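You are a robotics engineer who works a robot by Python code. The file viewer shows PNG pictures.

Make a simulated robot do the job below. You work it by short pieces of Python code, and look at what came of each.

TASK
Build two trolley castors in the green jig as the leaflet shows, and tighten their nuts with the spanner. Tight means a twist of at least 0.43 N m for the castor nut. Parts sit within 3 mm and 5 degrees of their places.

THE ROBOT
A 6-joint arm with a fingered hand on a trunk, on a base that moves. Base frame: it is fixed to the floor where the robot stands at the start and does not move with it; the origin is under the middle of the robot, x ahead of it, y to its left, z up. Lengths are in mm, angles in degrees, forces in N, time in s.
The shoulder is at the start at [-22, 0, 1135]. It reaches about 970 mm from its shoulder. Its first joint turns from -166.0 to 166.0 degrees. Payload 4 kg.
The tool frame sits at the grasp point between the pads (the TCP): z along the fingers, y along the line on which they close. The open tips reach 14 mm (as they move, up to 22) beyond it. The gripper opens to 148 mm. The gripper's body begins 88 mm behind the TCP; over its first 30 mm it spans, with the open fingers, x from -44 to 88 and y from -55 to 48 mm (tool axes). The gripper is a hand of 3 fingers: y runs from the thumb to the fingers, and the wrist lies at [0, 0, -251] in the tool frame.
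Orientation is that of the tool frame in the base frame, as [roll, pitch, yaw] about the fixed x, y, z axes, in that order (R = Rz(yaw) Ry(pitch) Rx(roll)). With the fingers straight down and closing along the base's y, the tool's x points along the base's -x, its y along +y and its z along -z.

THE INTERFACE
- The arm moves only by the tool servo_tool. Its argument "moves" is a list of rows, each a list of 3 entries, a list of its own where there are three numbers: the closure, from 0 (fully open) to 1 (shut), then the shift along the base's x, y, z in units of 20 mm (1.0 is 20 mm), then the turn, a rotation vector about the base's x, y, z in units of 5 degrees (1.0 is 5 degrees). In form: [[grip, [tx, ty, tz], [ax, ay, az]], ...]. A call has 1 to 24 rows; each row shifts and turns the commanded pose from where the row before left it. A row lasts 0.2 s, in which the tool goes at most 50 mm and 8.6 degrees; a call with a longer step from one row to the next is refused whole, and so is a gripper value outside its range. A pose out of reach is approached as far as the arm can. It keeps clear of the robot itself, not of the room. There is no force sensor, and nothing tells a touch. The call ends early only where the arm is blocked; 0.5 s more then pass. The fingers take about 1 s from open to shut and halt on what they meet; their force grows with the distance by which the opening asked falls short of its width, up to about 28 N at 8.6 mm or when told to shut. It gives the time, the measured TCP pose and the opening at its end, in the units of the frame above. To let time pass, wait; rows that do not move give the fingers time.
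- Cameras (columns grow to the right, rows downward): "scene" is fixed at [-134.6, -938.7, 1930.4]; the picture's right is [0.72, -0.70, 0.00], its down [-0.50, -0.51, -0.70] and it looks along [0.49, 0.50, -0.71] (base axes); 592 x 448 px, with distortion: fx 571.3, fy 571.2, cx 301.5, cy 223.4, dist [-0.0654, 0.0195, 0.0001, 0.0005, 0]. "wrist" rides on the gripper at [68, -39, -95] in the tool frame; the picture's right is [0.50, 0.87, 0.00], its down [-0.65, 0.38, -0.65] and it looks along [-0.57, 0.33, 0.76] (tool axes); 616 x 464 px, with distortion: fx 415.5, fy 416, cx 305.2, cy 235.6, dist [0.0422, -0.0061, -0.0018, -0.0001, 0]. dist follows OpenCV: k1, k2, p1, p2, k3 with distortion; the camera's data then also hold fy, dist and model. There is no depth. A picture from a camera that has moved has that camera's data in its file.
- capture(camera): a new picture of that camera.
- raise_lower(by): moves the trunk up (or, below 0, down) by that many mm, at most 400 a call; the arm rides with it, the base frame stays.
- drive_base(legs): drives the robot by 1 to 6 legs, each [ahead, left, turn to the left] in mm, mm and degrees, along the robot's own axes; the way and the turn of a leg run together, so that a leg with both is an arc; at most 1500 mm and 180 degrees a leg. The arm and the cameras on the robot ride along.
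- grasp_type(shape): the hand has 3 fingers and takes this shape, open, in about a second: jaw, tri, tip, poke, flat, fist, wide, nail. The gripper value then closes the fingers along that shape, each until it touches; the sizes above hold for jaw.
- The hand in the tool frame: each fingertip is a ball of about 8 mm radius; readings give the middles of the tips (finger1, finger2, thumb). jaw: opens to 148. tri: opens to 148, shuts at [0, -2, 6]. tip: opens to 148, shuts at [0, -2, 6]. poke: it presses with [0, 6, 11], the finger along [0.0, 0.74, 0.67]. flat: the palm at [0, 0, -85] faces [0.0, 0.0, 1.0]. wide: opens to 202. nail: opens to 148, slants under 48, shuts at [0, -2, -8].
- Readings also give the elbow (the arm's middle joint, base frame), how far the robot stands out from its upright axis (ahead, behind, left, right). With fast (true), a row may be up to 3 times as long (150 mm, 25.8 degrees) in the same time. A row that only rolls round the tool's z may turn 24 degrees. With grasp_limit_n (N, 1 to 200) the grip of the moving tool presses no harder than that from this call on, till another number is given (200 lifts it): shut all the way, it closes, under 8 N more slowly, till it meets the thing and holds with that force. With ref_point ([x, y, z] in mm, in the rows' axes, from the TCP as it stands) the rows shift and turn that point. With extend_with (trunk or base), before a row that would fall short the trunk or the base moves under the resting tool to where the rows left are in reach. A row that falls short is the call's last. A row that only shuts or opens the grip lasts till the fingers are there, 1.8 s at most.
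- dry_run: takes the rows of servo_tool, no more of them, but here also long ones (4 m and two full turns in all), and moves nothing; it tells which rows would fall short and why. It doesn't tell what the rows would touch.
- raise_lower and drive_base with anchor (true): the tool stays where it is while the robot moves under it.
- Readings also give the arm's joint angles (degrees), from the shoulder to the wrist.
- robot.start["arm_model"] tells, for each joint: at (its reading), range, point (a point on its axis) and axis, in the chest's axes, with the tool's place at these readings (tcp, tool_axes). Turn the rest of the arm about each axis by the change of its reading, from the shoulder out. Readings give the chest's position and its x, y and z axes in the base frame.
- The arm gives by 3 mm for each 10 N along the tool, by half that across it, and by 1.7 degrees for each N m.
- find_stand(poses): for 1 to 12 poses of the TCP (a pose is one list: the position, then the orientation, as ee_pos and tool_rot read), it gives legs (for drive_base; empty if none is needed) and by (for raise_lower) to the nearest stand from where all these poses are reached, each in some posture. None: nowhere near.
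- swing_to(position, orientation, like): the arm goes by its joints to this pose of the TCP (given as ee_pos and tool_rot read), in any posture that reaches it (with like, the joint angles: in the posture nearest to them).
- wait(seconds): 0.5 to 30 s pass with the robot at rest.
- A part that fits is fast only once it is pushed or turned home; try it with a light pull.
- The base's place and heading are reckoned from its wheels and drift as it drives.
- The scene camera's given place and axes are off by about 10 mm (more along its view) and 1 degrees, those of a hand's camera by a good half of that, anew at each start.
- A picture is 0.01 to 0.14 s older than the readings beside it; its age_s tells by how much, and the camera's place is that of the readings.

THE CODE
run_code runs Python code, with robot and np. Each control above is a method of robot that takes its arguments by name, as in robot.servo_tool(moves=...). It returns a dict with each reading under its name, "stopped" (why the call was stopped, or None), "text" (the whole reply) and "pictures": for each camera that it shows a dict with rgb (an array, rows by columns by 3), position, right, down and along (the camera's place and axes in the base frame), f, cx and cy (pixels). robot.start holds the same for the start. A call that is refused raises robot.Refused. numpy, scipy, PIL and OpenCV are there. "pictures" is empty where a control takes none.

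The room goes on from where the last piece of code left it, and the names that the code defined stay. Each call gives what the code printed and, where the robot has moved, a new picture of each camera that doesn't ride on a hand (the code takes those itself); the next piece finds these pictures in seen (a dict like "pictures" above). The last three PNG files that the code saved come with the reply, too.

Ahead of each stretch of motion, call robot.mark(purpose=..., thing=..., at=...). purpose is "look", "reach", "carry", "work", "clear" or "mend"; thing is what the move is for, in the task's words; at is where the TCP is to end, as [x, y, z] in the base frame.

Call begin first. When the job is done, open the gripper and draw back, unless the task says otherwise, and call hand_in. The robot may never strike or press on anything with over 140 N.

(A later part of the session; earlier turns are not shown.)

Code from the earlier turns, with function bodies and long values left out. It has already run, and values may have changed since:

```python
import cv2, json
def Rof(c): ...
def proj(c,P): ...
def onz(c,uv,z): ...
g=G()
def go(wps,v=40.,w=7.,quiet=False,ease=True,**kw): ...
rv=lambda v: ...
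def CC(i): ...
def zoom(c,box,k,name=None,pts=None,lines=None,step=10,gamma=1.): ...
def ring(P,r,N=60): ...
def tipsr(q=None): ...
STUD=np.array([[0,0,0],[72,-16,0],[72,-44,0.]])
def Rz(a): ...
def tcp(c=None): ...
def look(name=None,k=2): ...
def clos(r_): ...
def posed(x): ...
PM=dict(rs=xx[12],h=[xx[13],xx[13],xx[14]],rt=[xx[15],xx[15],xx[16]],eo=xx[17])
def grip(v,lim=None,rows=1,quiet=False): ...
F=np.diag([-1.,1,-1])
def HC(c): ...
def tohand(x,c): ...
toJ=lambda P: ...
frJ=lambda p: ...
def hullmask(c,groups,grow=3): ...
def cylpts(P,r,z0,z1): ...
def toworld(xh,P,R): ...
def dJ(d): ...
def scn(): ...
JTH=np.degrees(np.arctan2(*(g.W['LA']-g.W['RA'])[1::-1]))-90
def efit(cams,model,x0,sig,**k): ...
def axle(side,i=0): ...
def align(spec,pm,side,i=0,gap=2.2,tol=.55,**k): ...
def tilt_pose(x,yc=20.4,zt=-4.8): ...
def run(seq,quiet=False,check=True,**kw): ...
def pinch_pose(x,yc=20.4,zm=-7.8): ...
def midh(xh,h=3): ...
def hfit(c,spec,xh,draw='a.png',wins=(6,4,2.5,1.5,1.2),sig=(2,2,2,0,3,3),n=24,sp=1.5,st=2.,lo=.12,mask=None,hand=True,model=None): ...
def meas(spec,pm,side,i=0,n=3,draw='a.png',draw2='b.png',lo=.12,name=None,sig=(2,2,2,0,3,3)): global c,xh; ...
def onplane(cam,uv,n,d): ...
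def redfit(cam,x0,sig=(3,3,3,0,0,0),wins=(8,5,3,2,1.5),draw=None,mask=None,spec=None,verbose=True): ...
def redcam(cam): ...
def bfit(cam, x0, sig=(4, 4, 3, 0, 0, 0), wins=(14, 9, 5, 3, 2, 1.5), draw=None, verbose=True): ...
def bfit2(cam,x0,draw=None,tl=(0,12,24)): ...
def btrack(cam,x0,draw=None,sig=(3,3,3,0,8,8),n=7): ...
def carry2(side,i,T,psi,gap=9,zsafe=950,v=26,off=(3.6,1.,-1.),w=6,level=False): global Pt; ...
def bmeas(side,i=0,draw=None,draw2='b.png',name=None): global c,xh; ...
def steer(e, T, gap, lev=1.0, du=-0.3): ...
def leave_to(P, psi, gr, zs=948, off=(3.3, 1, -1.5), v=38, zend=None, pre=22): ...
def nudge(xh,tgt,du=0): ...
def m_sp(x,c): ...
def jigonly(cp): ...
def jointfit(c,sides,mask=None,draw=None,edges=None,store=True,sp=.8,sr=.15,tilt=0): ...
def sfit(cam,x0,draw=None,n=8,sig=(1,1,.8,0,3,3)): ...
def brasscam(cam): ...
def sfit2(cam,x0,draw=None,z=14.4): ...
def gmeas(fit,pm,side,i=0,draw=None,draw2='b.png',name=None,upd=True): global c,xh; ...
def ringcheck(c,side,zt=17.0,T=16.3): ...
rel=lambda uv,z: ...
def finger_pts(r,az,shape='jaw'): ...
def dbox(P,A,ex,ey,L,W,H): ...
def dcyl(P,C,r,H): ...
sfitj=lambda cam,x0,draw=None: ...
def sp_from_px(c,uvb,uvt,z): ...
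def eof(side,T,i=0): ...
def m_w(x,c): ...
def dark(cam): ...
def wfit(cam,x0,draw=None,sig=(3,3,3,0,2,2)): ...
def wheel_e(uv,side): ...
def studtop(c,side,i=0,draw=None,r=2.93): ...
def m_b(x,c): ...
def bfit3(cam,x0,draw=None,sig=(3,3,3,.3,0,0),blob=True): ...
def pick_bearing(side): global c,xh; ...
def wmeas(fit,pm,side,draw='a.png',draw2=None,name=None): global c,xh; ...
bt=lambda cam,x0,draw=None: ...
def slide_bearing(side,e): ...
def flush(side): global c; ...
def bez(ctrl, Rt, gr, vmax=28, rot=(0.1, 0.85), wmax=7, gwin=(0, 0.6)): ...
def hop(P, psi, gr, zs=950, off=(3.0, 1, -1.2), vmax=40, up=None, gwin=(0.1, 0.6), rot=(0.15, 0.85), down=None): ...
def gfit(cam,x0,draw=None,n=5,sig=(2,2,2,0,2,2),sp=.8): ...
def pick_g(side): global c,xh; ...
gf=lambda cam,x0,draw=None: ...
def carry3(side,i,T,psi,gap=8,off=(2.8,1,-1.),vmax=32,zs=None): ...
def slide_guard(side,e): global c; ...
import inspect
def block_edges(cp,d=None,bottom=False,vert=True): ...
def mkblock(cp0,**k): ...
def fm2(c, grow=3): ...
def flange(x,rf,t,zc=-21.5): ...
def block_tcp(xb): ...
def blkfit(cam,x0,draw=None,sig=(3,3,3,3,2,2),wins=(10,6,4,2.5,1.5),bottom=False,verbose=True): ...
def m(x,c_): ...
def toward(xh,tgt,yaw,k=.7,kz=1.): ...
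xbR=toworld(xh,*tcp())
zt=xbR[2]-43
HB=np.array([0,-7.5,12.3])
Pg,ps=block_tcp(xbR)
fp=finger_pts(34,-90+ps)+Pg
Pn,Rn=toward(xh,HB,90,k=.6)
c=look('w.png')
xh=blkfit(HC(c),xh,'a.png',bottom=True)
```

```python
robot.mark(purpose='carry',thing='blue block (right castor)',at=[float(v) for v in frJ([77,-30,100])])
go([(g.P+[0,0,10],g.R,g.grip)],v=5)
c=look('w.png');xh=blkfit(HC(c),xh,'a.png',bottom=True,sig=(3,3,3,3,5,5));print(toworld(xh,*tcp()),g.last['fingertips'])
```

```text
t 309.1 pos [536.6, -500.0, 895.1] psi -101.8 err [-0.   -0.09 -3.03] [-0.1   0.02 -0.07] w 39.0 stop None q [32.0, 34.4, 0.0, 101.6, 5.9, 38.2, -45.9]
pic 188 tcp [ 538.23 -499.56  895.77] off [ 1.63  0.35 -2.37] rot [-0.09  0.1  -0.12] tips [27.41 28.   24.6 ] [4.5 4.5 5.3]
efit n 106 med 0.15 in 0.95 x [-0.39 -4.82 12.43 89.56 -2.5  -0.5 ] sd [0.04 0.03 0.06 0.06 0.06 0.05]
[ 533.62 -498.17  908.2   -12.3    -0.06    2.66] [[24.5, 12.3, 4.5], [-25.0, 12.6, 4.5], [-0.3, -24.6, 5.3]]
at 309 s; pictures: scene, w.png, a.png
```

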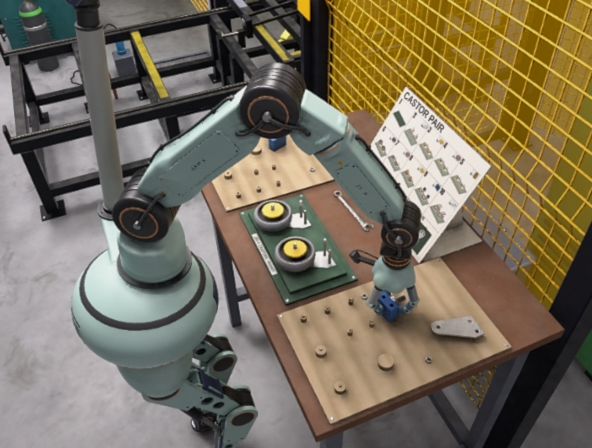

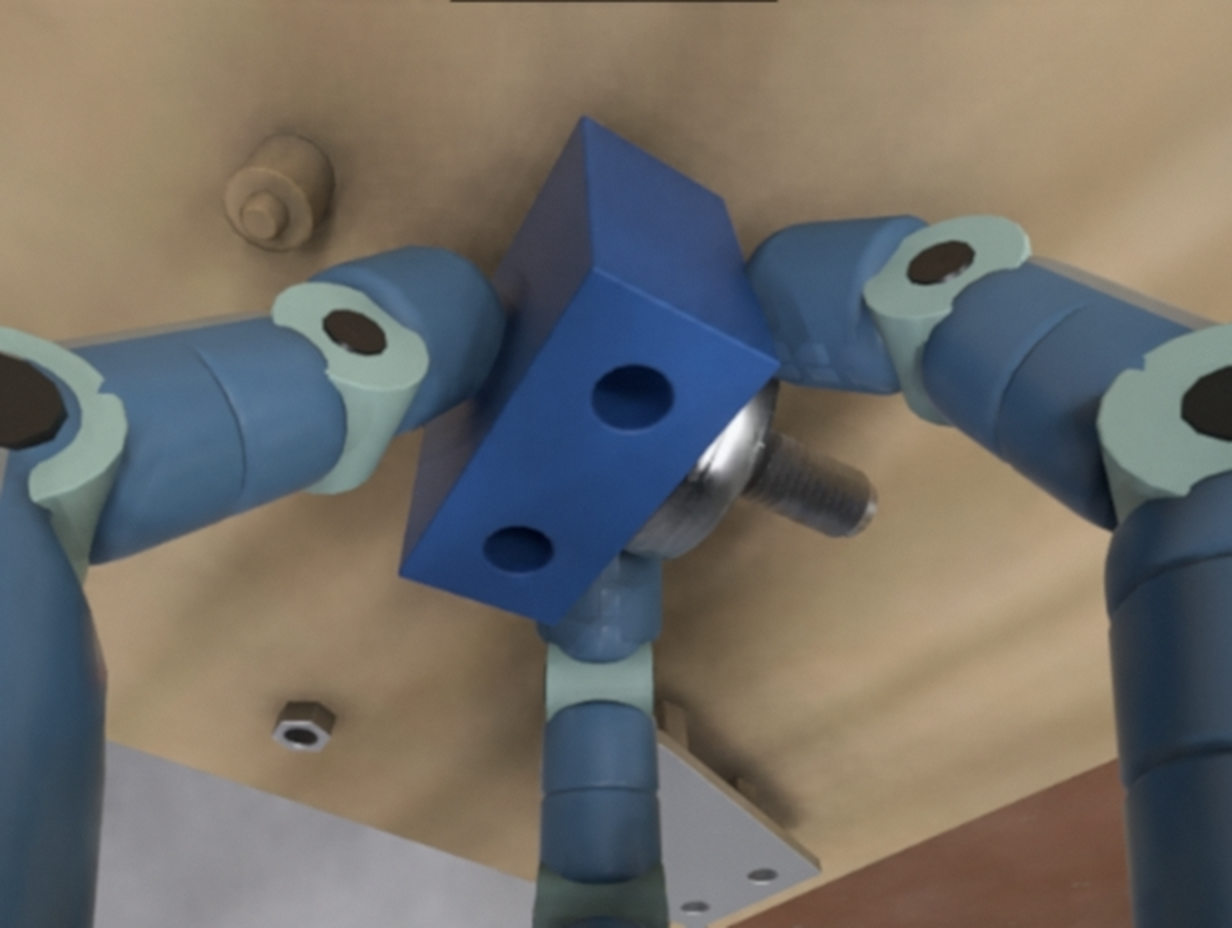

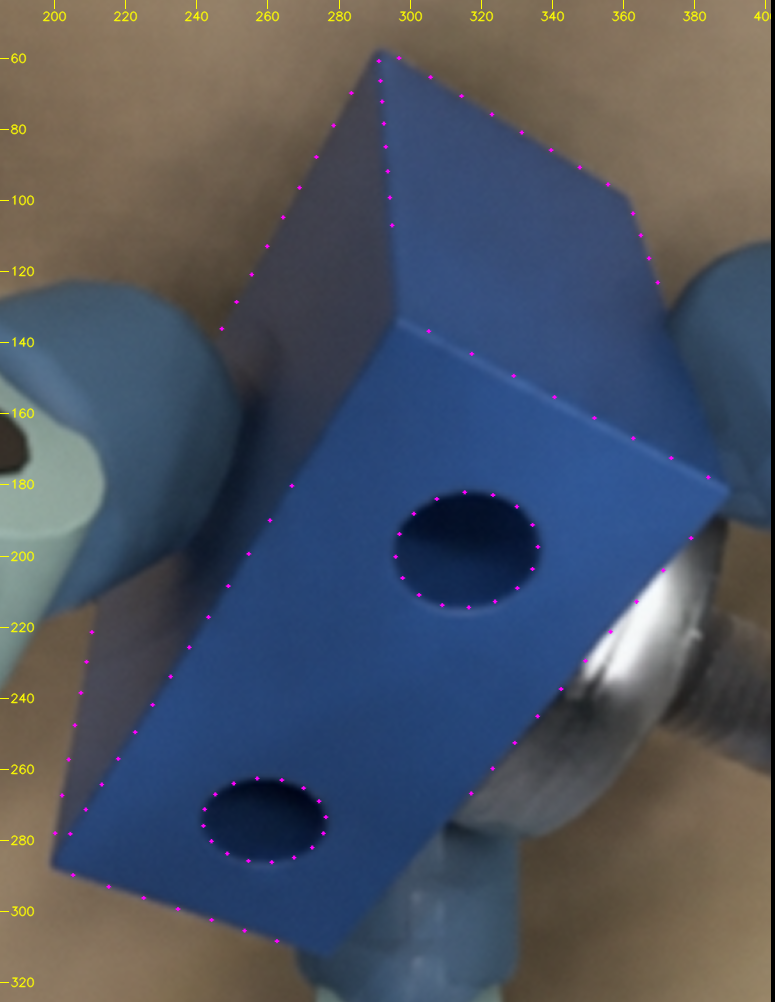

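```python
print(F)
def level_pose(xh,Pobj,yaw):
    Ph,Rh=posed(xh);H=Rz(yaw)@Rh.T;return np.array(Pobj)-H@Ph,H@F
def block_goal(side,gap):
    a,b=axle(side,1),axle(side,2);m=(a+b)/2;return frJ([m[0],m[1],a[2]+gap+43]),JTH+g.plates[side][3]
def carry_block(side,gap=10):
    Pt,Rt=level_pose(xh,*block_goal(side,gap));seq=hop(Pt,Rt,g.grip,zs=Pt[2]+2,off=(2.2,1,-1.5),vmax=28,up=25,down=1)
    return seq
print(JTH);seq=carry_block('R')
for p,R_,gr in seq: print(toJ(p+g.off).round(0),end=' ')
run(seq)
c=look('w.png');xh=blkfit(HC(c),xh,'a.png',bottom=True,sig=(3,3,3,3,5,5));print(toworld(xh,*tcp()),g.last['fingertips'])
```

```text
[[-1.  0.  0.]
 [ 0.  1.  0.]
 [ 0.  0. -1.]]
-21.410547332397485
[ 135. -225.   37.] [ 135. -225.   49.] [ 134. -225.   62.] [ 133. -221.   74.] [ 131. -213.   87.] [ 126. -196.   96.] [ 120. -175.  102.] [ 113. -151.  105.] [ 105. -126.  107.] [  98. -101.  108.] [ 90. -75. 108.] [ 83. -52. 107.] [ 78. -36. 106.] [ 77. -30. 103.] t 312.4 pos [553.8, -294.7, 971.7] psi -111.2 err [-0.09  2.48 -1.  ] [ 0.07  0.19 -0.04] w 39.0 stop None q [12.2, 10.0, 0.0, 127.7, 4.5, 33.2, -15.8]
pic 189 tcp [ 555.51 -294.84  971.99] off [ 1.63  2.34 -0.71] rot [-0.01  0.11 -0.1 ] tips [28.99 27.46 23.2 ] [5.1 5.9 4.2]
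efit n 88 med 0.16 in 0.98 x [-0.41 -3.48 12.35 89.99 -3.18 -0.39] sd [0.04 0.03 0.06 0.06 0.09 0.05]
[ 551.9  -293.1   984.19  -21.27    0.34    0.7 ] [[25.5, 13.8, 5.1], [-23.5, 14.2, 5.9], [-0.1, -23.2, 4.2]]
at 312 s; pictures: scene, w.png, a.png
```

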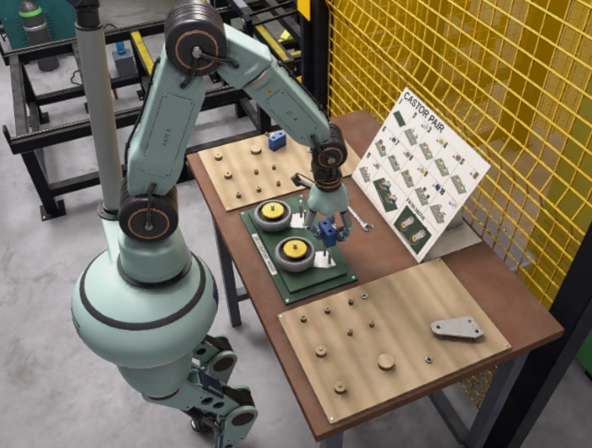

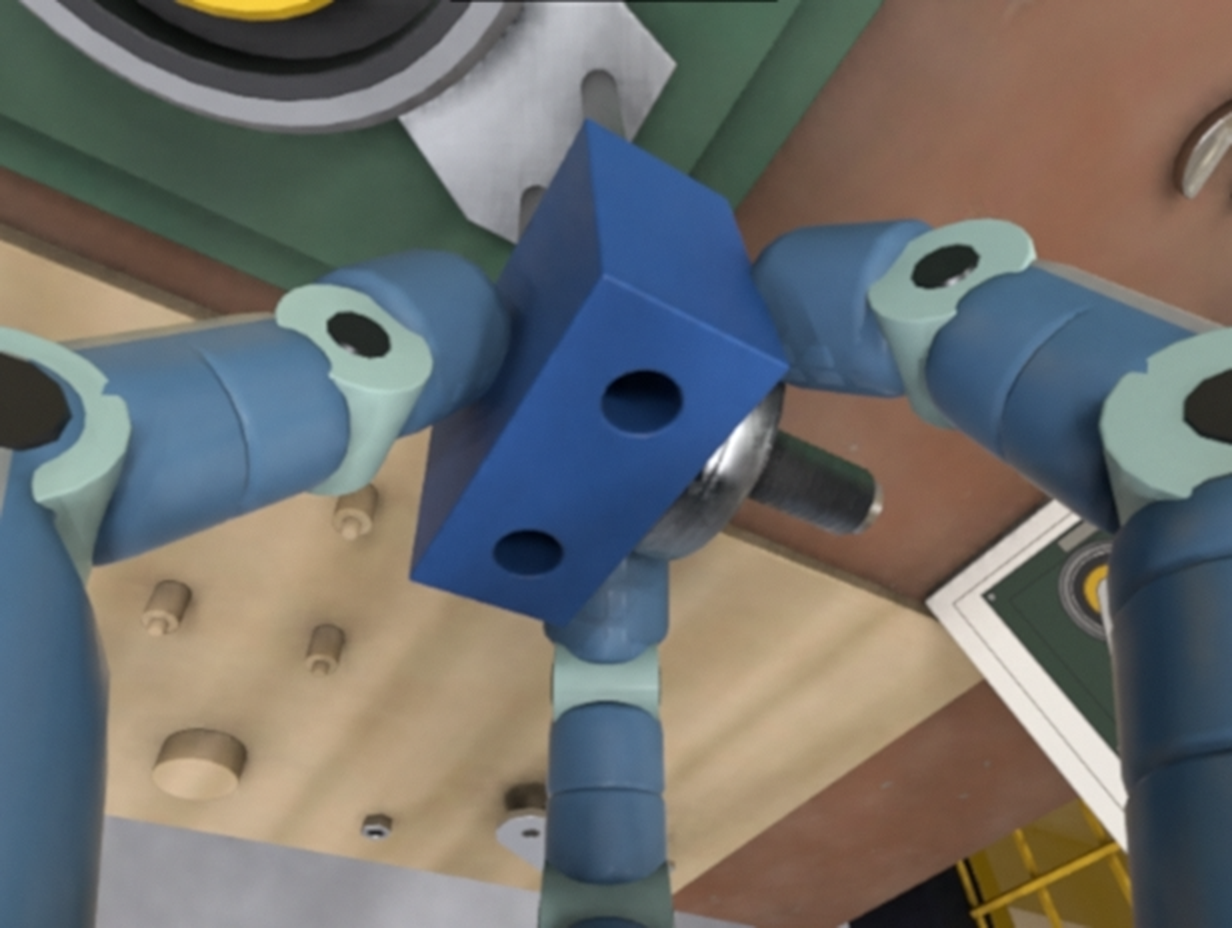

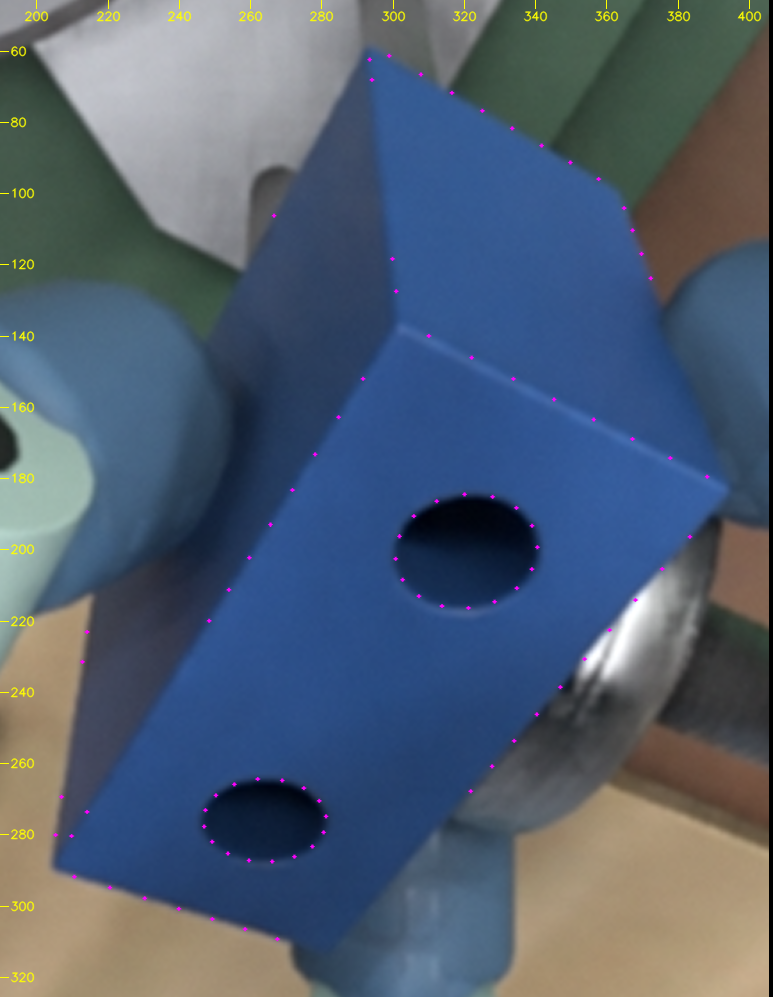

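```python
def capmask(cam,P,r=9.):
    m=np.zeros(cam['rgb'].shape[:2],np.uint8);d=(P-cam['position'])@Rof(cam)[2];P=P[d>15];d=d[d>15];uv=proj(cam,P)
    for p,z in zip(uv,d):
        if abs(p).max()<3000: cv2.circle(m,(int(p[0]),int(p[1])),int(416*r/z*1.05),1,-1)
    return m>0
def blkfit(cam,x0,draw=None,sig=(3,3,3,3,3,3),wins=(10,6,4,2.5,1.5),bottom=True,verbose=True):
    P,R=posed(x0);cp0=R.T@(cam['position']-P);mk=capmask(cam,finger_pts(tipsr()[0][2],-90),10)
    return efit([cam],mkblock(cp0,bottom=bottom),x0,sig,wins=wins,masks=[mk],draw=draw,verbose=verbose)
def blkpts(x):
    P,R=posed(x);return P+np.array([[a,b,z] for a in(-12,12) for b in(-26,26) for z in(0,-43)])@R.T
def wheelpts(side): return cylpts(frJ([*axle(side)[:2],0]),51,10,40)
def bkmeas(side,draw='a.png',draw2=None,new=True,name=None):
    global c,xh
    if new: c=look(name)
    xh=blkfit(HC(c),xh,draw2);mk=hullmask(HC(c),[blkpts(xh)])|hullmask(c,[wheelpts('R'),wheelpts('L')],1)
    x=jointfit(c,[side],mask=mk,draw=draw);c=CC(c['id']);xp=np.array(g.plates[side],float);xp[[0,1,3]]+=x[6:9];g.xp=xp
    Po,Ro=posed(xp);xw=toworld(xh,*tcp());P_,R_=posed(xw);E=[]
    for i,s in((1,14),(2,-14)): E.append(toJ(P_+R_@[0,s,-43])-(Po+Ro@(STUD[i]+[0,0,PM['h'][i]])))
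    print('hole bottoms - stud tops L',E[0],'R',E[1],'tilt J',dJ([1,0,0])[:2]@xw[4:],dJ([0,1,0])[:2]@xw[4:],'plate',xp[:4]);g.xw=xw;return np.array(E)
E=bkmeas('R',draw2='b.png',new=False)
```

```text
efit n 124 med 0.20 in 0.96 x [-0.35 -3.46 12.3  90.06 -3.28 -0.36] sd [0.04 0.02 0.06 0.05 0.06 0.06]
efit n 0 med nan in nan x [0. 0. 0. 0. 0. 0. 0. 0. 0. 0. 0.] sd [0.8  0.8  0.8  0.15 0.15 0.15 0.6  0.6  0.6  0.   0.  ]
hole bottoms - stud tops L [-0.4   1.1  10.76] R [-0.19  1.1  20.84] tilt J 0.09219306843020447 0.867677708391813 plate [-0.6  0.4  4.3 -0.2]
at 312 s; pictures: b.png, a.png
```

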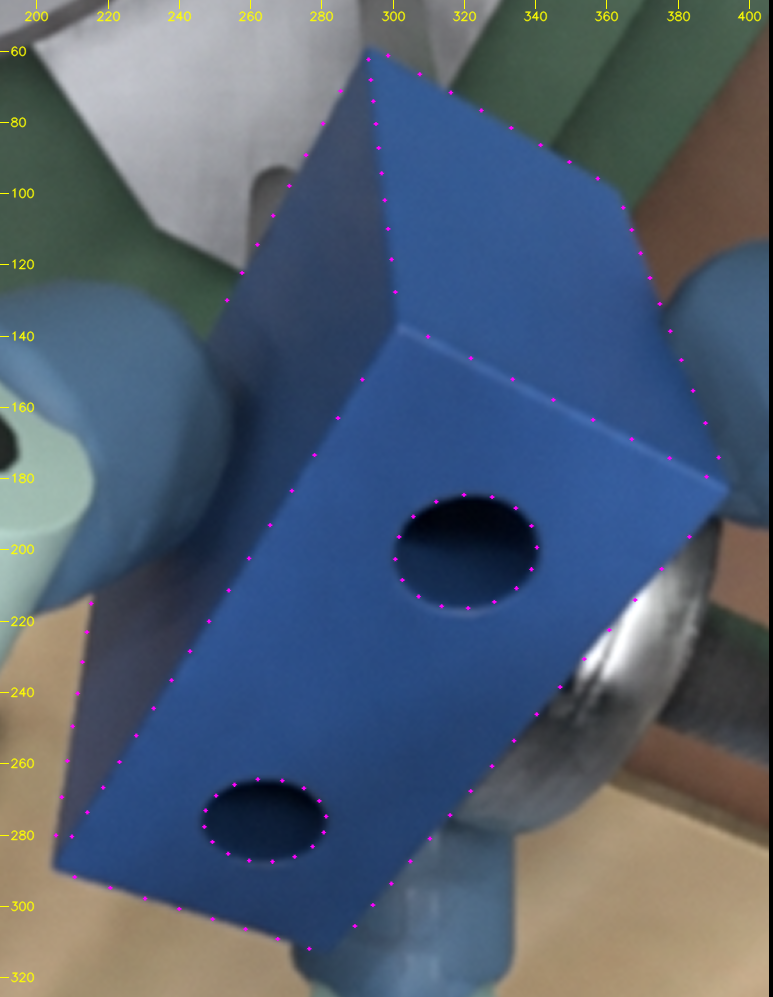

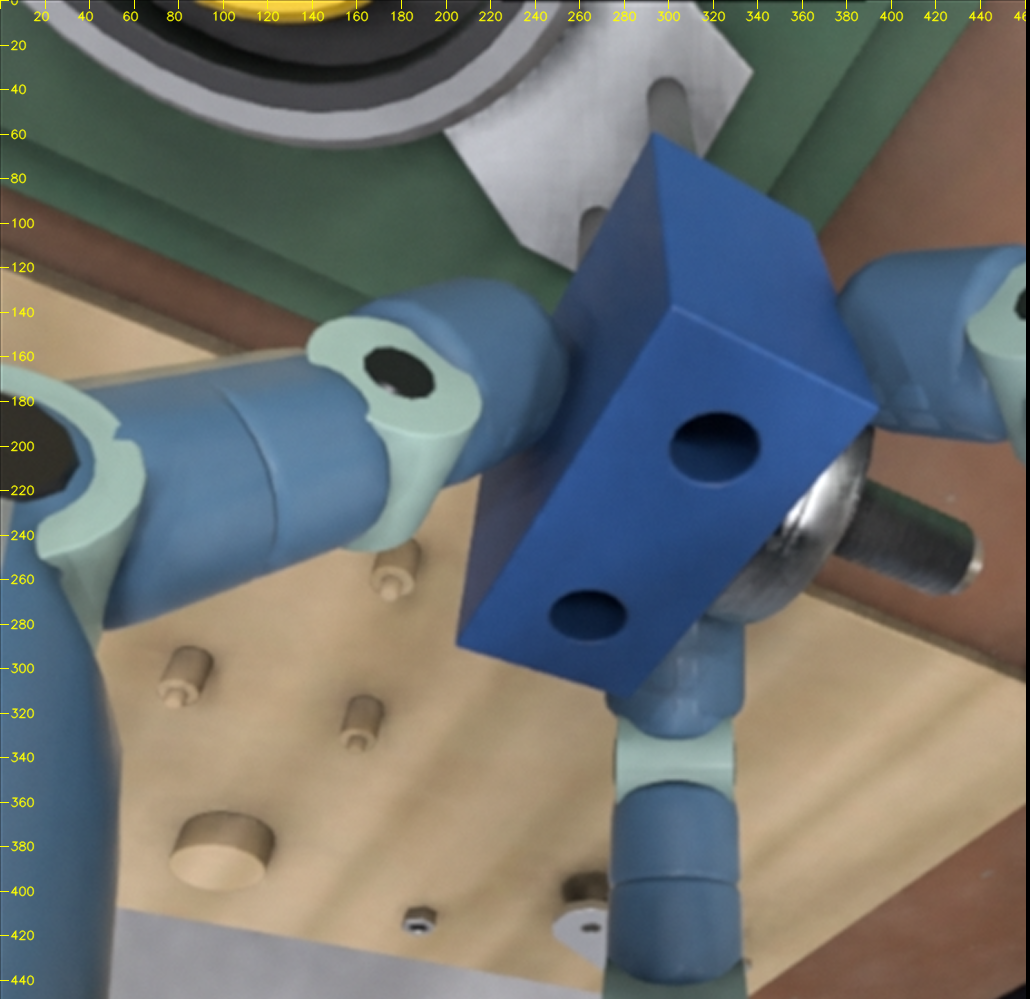

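```python
src=inspect.getsource(bkmeas).replace("[wheelpts('R'),wheelpts('L')]","[wheelpts(side)]");exec(src)
E=bkmeas('R',new=False)
```

```text
efit n 124 med 0.20 in 0.96 x [-0.35 -3.46 12.3  90.06 -3.28 -0.36] sd [0.04 0.02 0.06 0.05 0.06 0.06]
efit n 65 med 0.15 in 0.95 x [-0.12  0.5   0.52 -0.03 -0.03 -0.05  0.23  0.12  0.18  0.    0.  ] sd [0.42 0.41 0.37 0.11 0.1  0.11 0.15 0.26 0.23 0.   0.  ]
hole bottoms - stud tops L [-0.93  1.1  11.31] R [-0.84  1.1  21.41] tilt J 0.07278658587400283 0.8299785926239753 plate [-0.37  0.52  4.3  -0.02]
at 312 s; pictures: a.png
```

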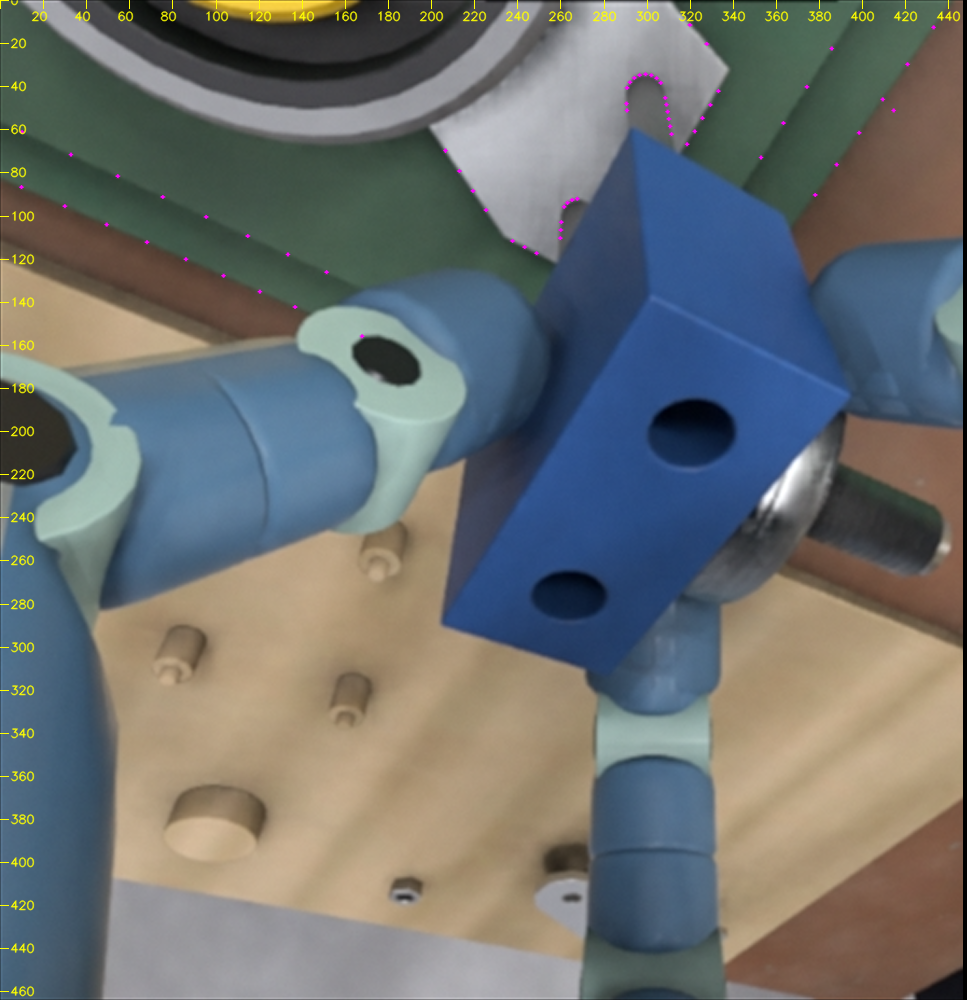

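```python
def steer_block(E,gap,k=.65,kt=.9,ky=.8):
    P_,R_=posed(g.xw);Bm=P_+R_@[0,14,-43];yaw=np.degrees((E[1,0]-E[0,0])/28)
    D=rv(np.r_[-kt*(g.xw[4:]-[-.15,.1]),-ky*yaw]);Pt=tcp()[0]
    return Bm+dJ([-E[0,0]*k,-E[0,1]*k,gap-E[0,2]])+D@(Pt-Bm)-g.off,D@g.R,g.grip
go([steer_block(E,3)],v=4,ease=False);E=bkmeas('R',draw2='b.png')
```

```text
t 313.4 pos [554.6, -295.4, 964.0] psi -111.7 err [ 0.76  2.41 -0.5 ] [-0.2  -0.01 -0.39] w 38.8 stop None q [12.2, 10.7, 0.0, 128.6, 4.5, 30.7, -15.4]
pic 190 tcp [ 555.82 -296.71  962.36] off [ 1.98  1.1  -2.14] rot [-0.11 -0.01 -0.48] tips [28.52 27.46 23.2 ] [5.  5.9 4.2]
efit n 124 med 0.21 in 0.98 x [-0.33 -3.67 12.03 89.75 -2.38 -0.28] sd [0.04 0.03 0.06 0.05 0.06 0.06]
efit n 63 med 0.20 in 0.90 x [-0.27  1.02  1.8  -0.06  0.02 -0.03  0.46  0.02  0.13  0.    0.  ] sd [0.42 0.4  0.38 0.11 0.1  0.11 0.15 0.25 0.22 0.   0.  ]
hole bottoms - stud tops L [ 0.59 -0.11  2.58] R [ 0.29 -0.11 12.79] tilt J -0.1696149320671646 -0.8846249222329172 plate [-0.14  0.42  4.3  -0.07]
at 313 s; pictures: scene, b.png, a.png
```

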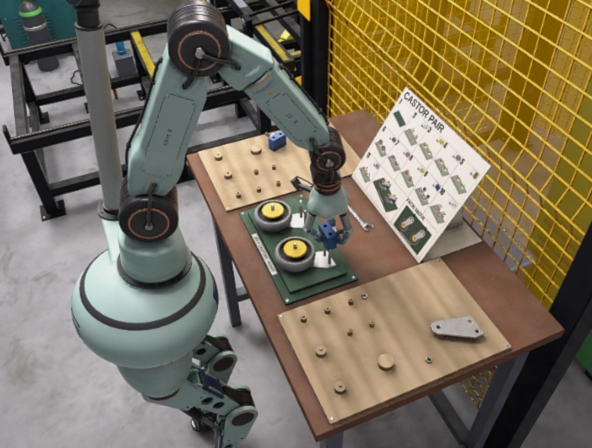

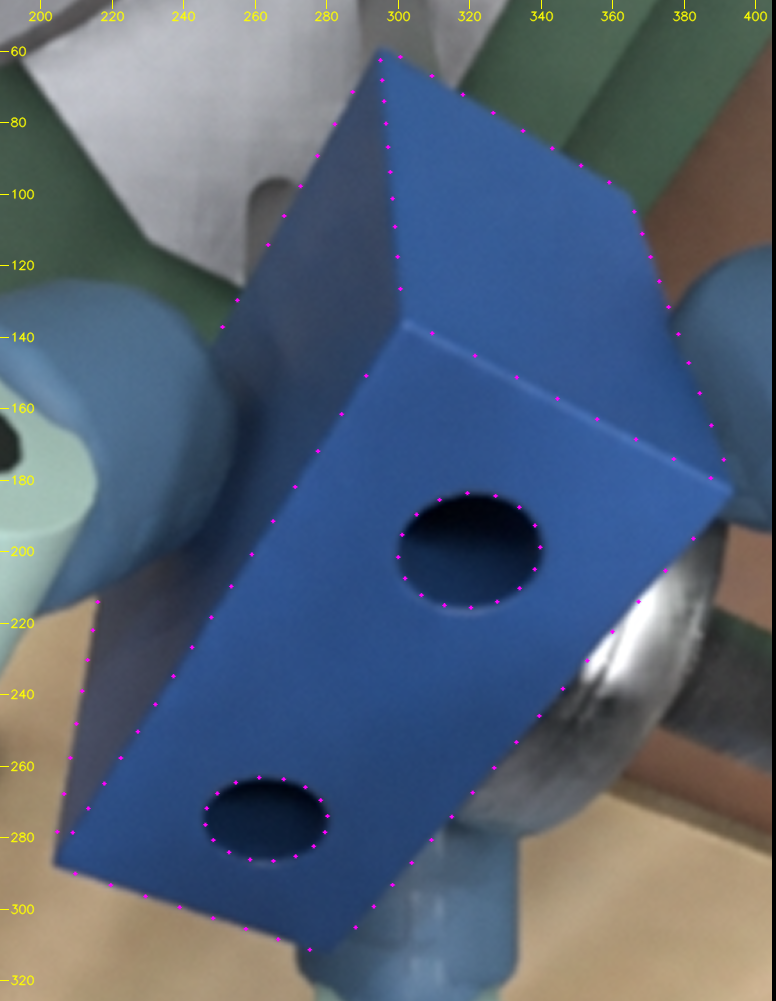

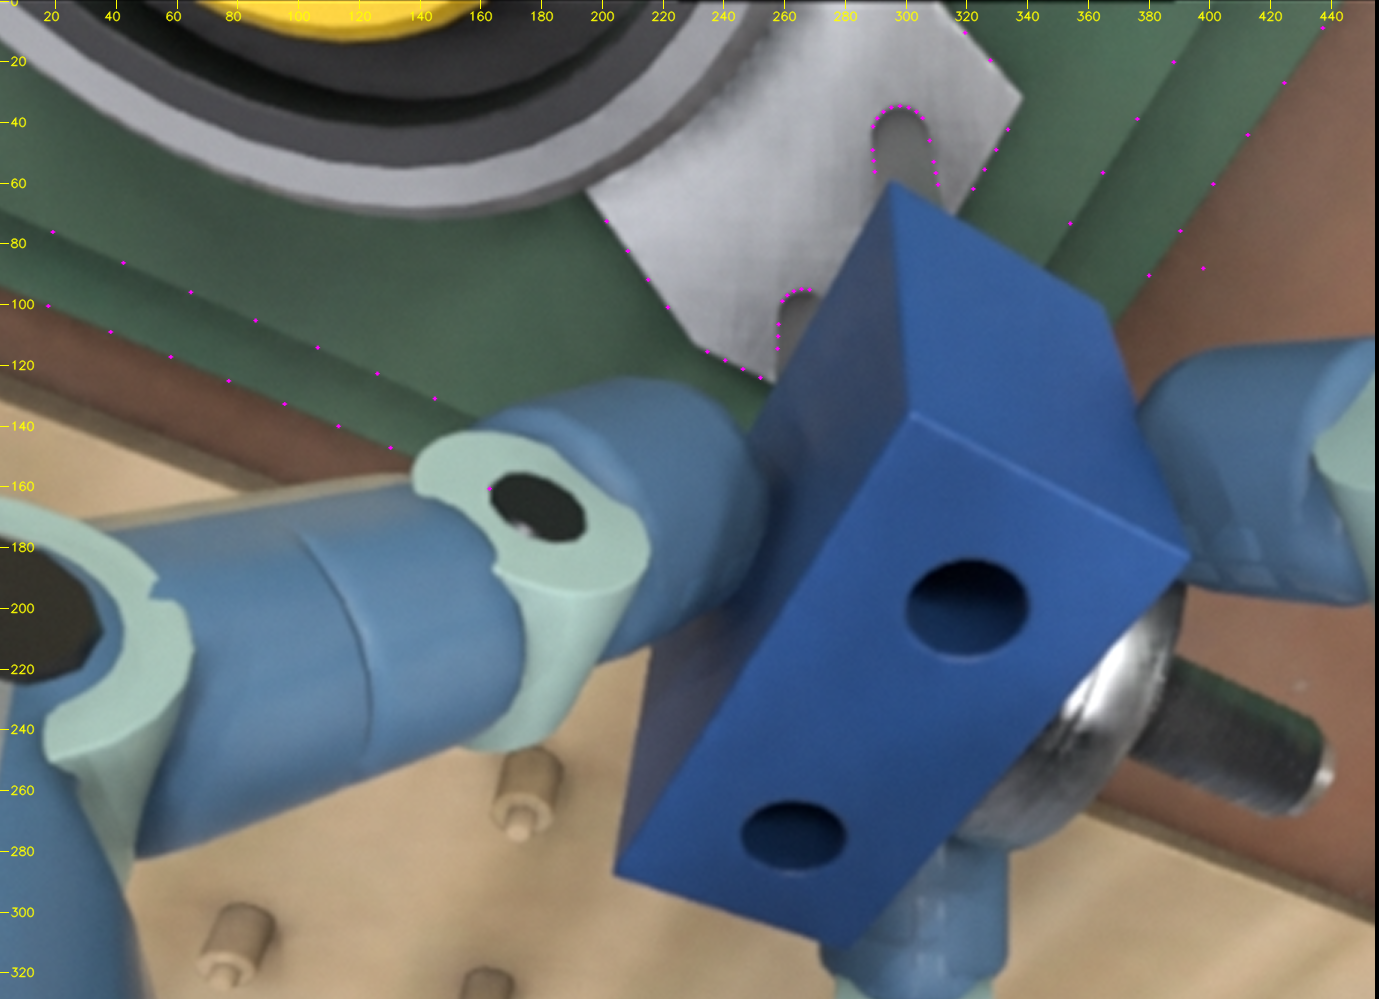

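```python
P1=g.P+dJ([-.3,0,0]);z0=xh[2]
run([(P1+[0,0,-z],g.R,g.grip) for z in (1,3,5.5,8.5)]);E=bkmeas('R')
assert E[0,2]<-4 and np.hypot(*E[0,:2])<1.5 and abs(xh[2]-z0)<1
go([steer_block(E,-17,k=.4,kt=.5,ky=.6)],v=3.5,ease=False);E=bkmeas('R',draw2='b.png')
```

```text
t 314.5 pos [553.4, -295.6, 955.4] psi -111.7 err [-0.16  2.11 -0.6 ] [-0.1  -0.05 -0.39] w 38.8 stop None q [12.3, 11.9, 0.0, 129.0, 4.8, 29.1, -15.8]
pic 191 tcp [ 554.32 -297.06  954.31] off [ 0.76  0.64 -1.7 ] rot [-0.14 -0.01 -0.48] tips [28.52 27.46 23.2 ] [5.  5.9 4.2]
efit n 124 med 0.19 in 0.98 x [-0.3  -3.66 11.99 89.73 -2.41 -0.25] sd [0.04 0.03 0.06 0.05 0.06 0.06]
efit n 54 med 0.15 in 0.87 x [ 0.26  0.93  1.43 -0.06 -0.03  0.02  0.31 -0.01  0.14  0.    0.  ] sd [0.4  0.38 0.34 0.11 0.1  0.11 0.14 0.28 0.24 0.   0.  ]
hole bottoms - stud tops L [ 0.14 -0.79 -5.87] R [-0.14 -0.78  4.33] tilt J -0.14765259004093748 -0.9211141207034916 plate [-0.29  0.39  4.3  -0.06]
t 315.6 pos [554.3, -296.6, 944.5] psi -111.2 err [ 0.34  0.89 -0.35] [ 0.01 -0.07 -0.23] w 38.8 stop None q [12.1, 13.5, 0.0, 129.1, 5.1, 27.9, -16.6]
pic 192 tcp [ 555.08 -296.    943.42] off [ 1.12  1.5  -1.43] rot [ 0.13 -0.12 -0.22] tips [28.52 27.46 23.2 ] [5.  5.9 4.2]
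efit n 125 med 0.19 in 0.98 x [-0.31 -3.67 11.96 89.71 -2.27 -0.31] sd [0.04 0.03 0.06 0.05 0.05 0.06]
efit n 35 med 0.18 in 0.94 x [-0.24  0.77  1.   -0.05 -0.03 -0.06  0.1   0.23 -0.03  0.    0.  ] sd [0.4  0.43 0.42 0.12 0.11 0.12 0.15 0.43 0.34 0.   0.  ]
hole bottoms - stud tops L [ -0.07   0.17 -17.13] R [-0.03  0.17 -7.04] tilt J 0.08199489261280259 -0.5776049107719325 plate [-0.5   0.63  4.3  -0.23]
at 316 s; pictures: scene, b.png, a.png
```

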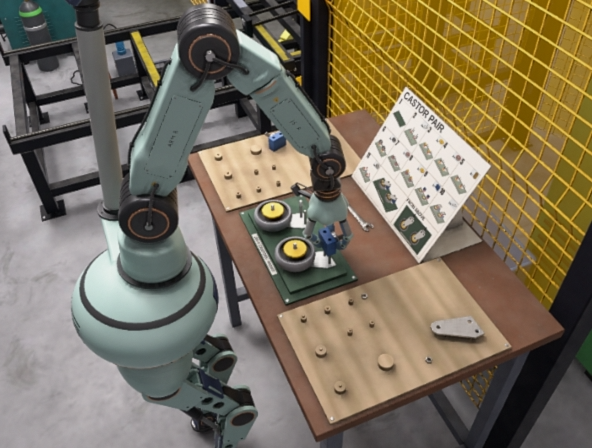

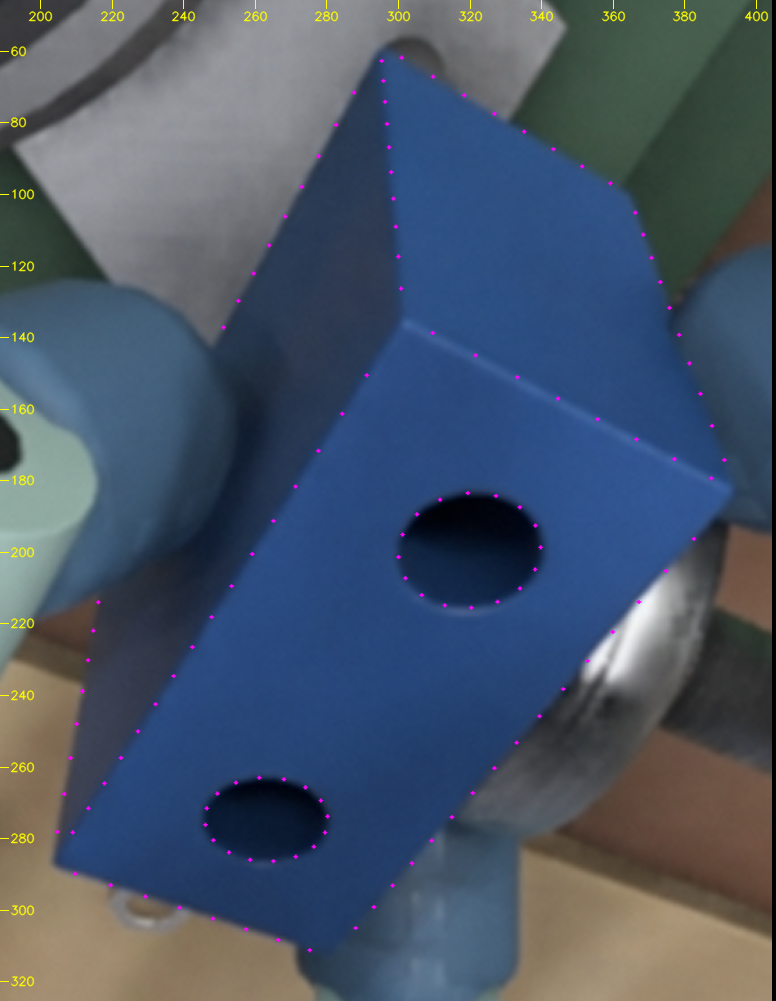

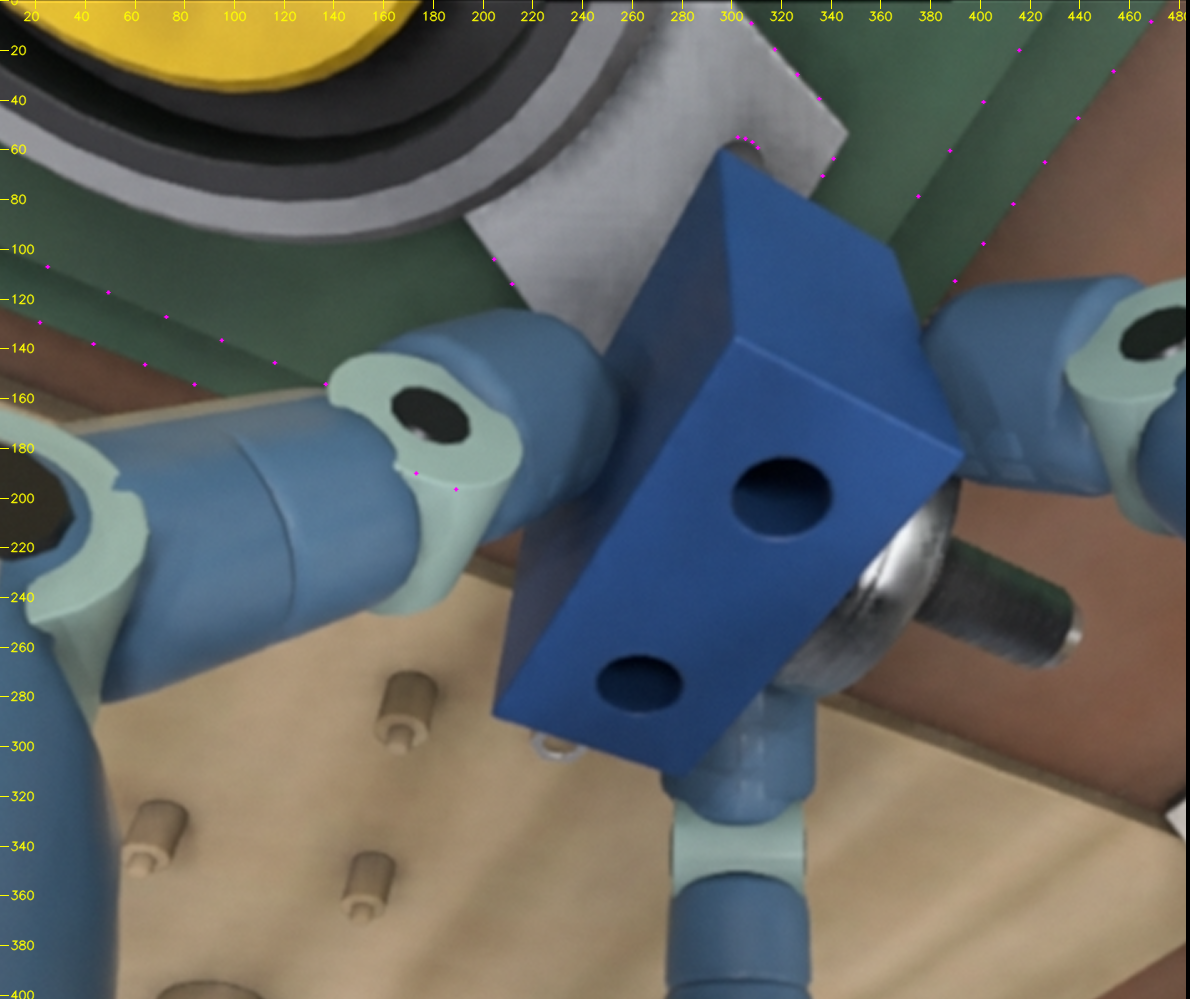

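```python
def finish_block(side,E):
    global c
    name='blue block (%s castor)'%dict(L='left',R='right')[side]
    go([steer_block(E,-46,k=.4,kt=.6,ky=.5)],v=6);E=bkmeas(side);assert E[0,2]<-42 and np.hypot(*E[0,:2])<2
    robot.mark(purpose='clear',thing=name,at=[float(v) for v in g.P+[0,0,30]])
    P0=g.P.copy();run([(P0+dJ([1,0,0]),g.R,clos(27.5)),(P0+dJ([3,0,0]),g.R,clos(30)),(P0+dJ([4,0,0]),g.R,clos(31.5))])
    c=look('w.png');return c
finish_block('R',E)
xh=blkfit(HC(c),tohand(np.r_[block_goal('R',-57.4)[0],JTH,0,0],c));E=bkmeas('R',draw2='b.png',new=False)
```

```text
t 317.2 pos [553.7, -296.7, 914.5] psi -111.2 err [-0.47  0.86 -1.49] [ 0.11  0.03 -0.19] w 38.8 stop None q [11.9, 18.0, 0.0, 129.2, 5.2, 23.9, -16.6]
pic 193 tcp [ 555.97 -296.87  913.56] off [ 1.8   0.69 -2.44] rot [ 0.16 -0.07 -0.24] tips [28.52 27.46 23.2 ] [5.  5.9 4.2]
efit n 120 med 0.19 in 0.93 x [-0.35 -3.76 11.79 89.69 -1.96 -0.41] sd [0.04 0.03 0.06 0.06 0.05 0.05]
efit n 21 med 0.11 in 0.95 x [-0.41  0.05 -0.3   0.02  0.09  0.02 -0.02 -0.08 -0.3   0.    0.  ] sd [0.35 0.53 0.52 0.12 0.11 0.11 0.59 0.38 0.26 0.   0.  ]
hole bottoms - stud tops L [  1.09  -0.41 -48.6 ] R [  1.27  -0.41 -38.4 ] tilt J -0.1360790576122028 -0.31739725504784133 plate [-0.62  0.32  4.3  -0.5 ]
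t 318.5 pos [557.0, -297.0, 914.5] psi -111.2 err [-0.89  2.02 -1.49] [ 0.07 -0.06 -0.19] w 46.8 stop None q [11.8, 18.2, 0.0, 128.5, 5.1, 24.2, -16.4]
pic 194 tcp [ 558.86 -296.24  914.32] off [ 0.97  2.78 -1.68] rot [ 0.11 -0.05 -0.23] tips [31.9  30.92 31.  ] [4.4 5.7 6.4]
efit n 120 med 0.16 in 0.87 x [-0.49 -7.76  0.94 89.41 -2.2  -0.72] sd [0.04 0.03 0.07 0.06 0.05 0.06]
efit n 120 med 0.16 in 0.87 x [-0.49 -7.76  0.94 89.41 -2.2  -0.72] sd [0.04 0.03 0.07 0.06 0.05 0.06]
efit n 26 med 0.18 in 0.77 x [ 0.15 -0.63  0.26 -0.15 -0.01  0.17  0.05  0.22  0.27  0.    0.  ] sd [0.38 0.41 0.18 0.11 0.12 0.1  0.59 0.38 0.29 0.   0.  ]
hole bottoms - stud tops L [  0.88  -0.5  -58.19] R [  0.72  -0.5  -47.75] tilt J -0.6211505176867443 -0.24579468415129221 plate [-0.55  0.62  4.3   0.07]
at 319 s; pictures: scene, w.png, b.png, a.png
```

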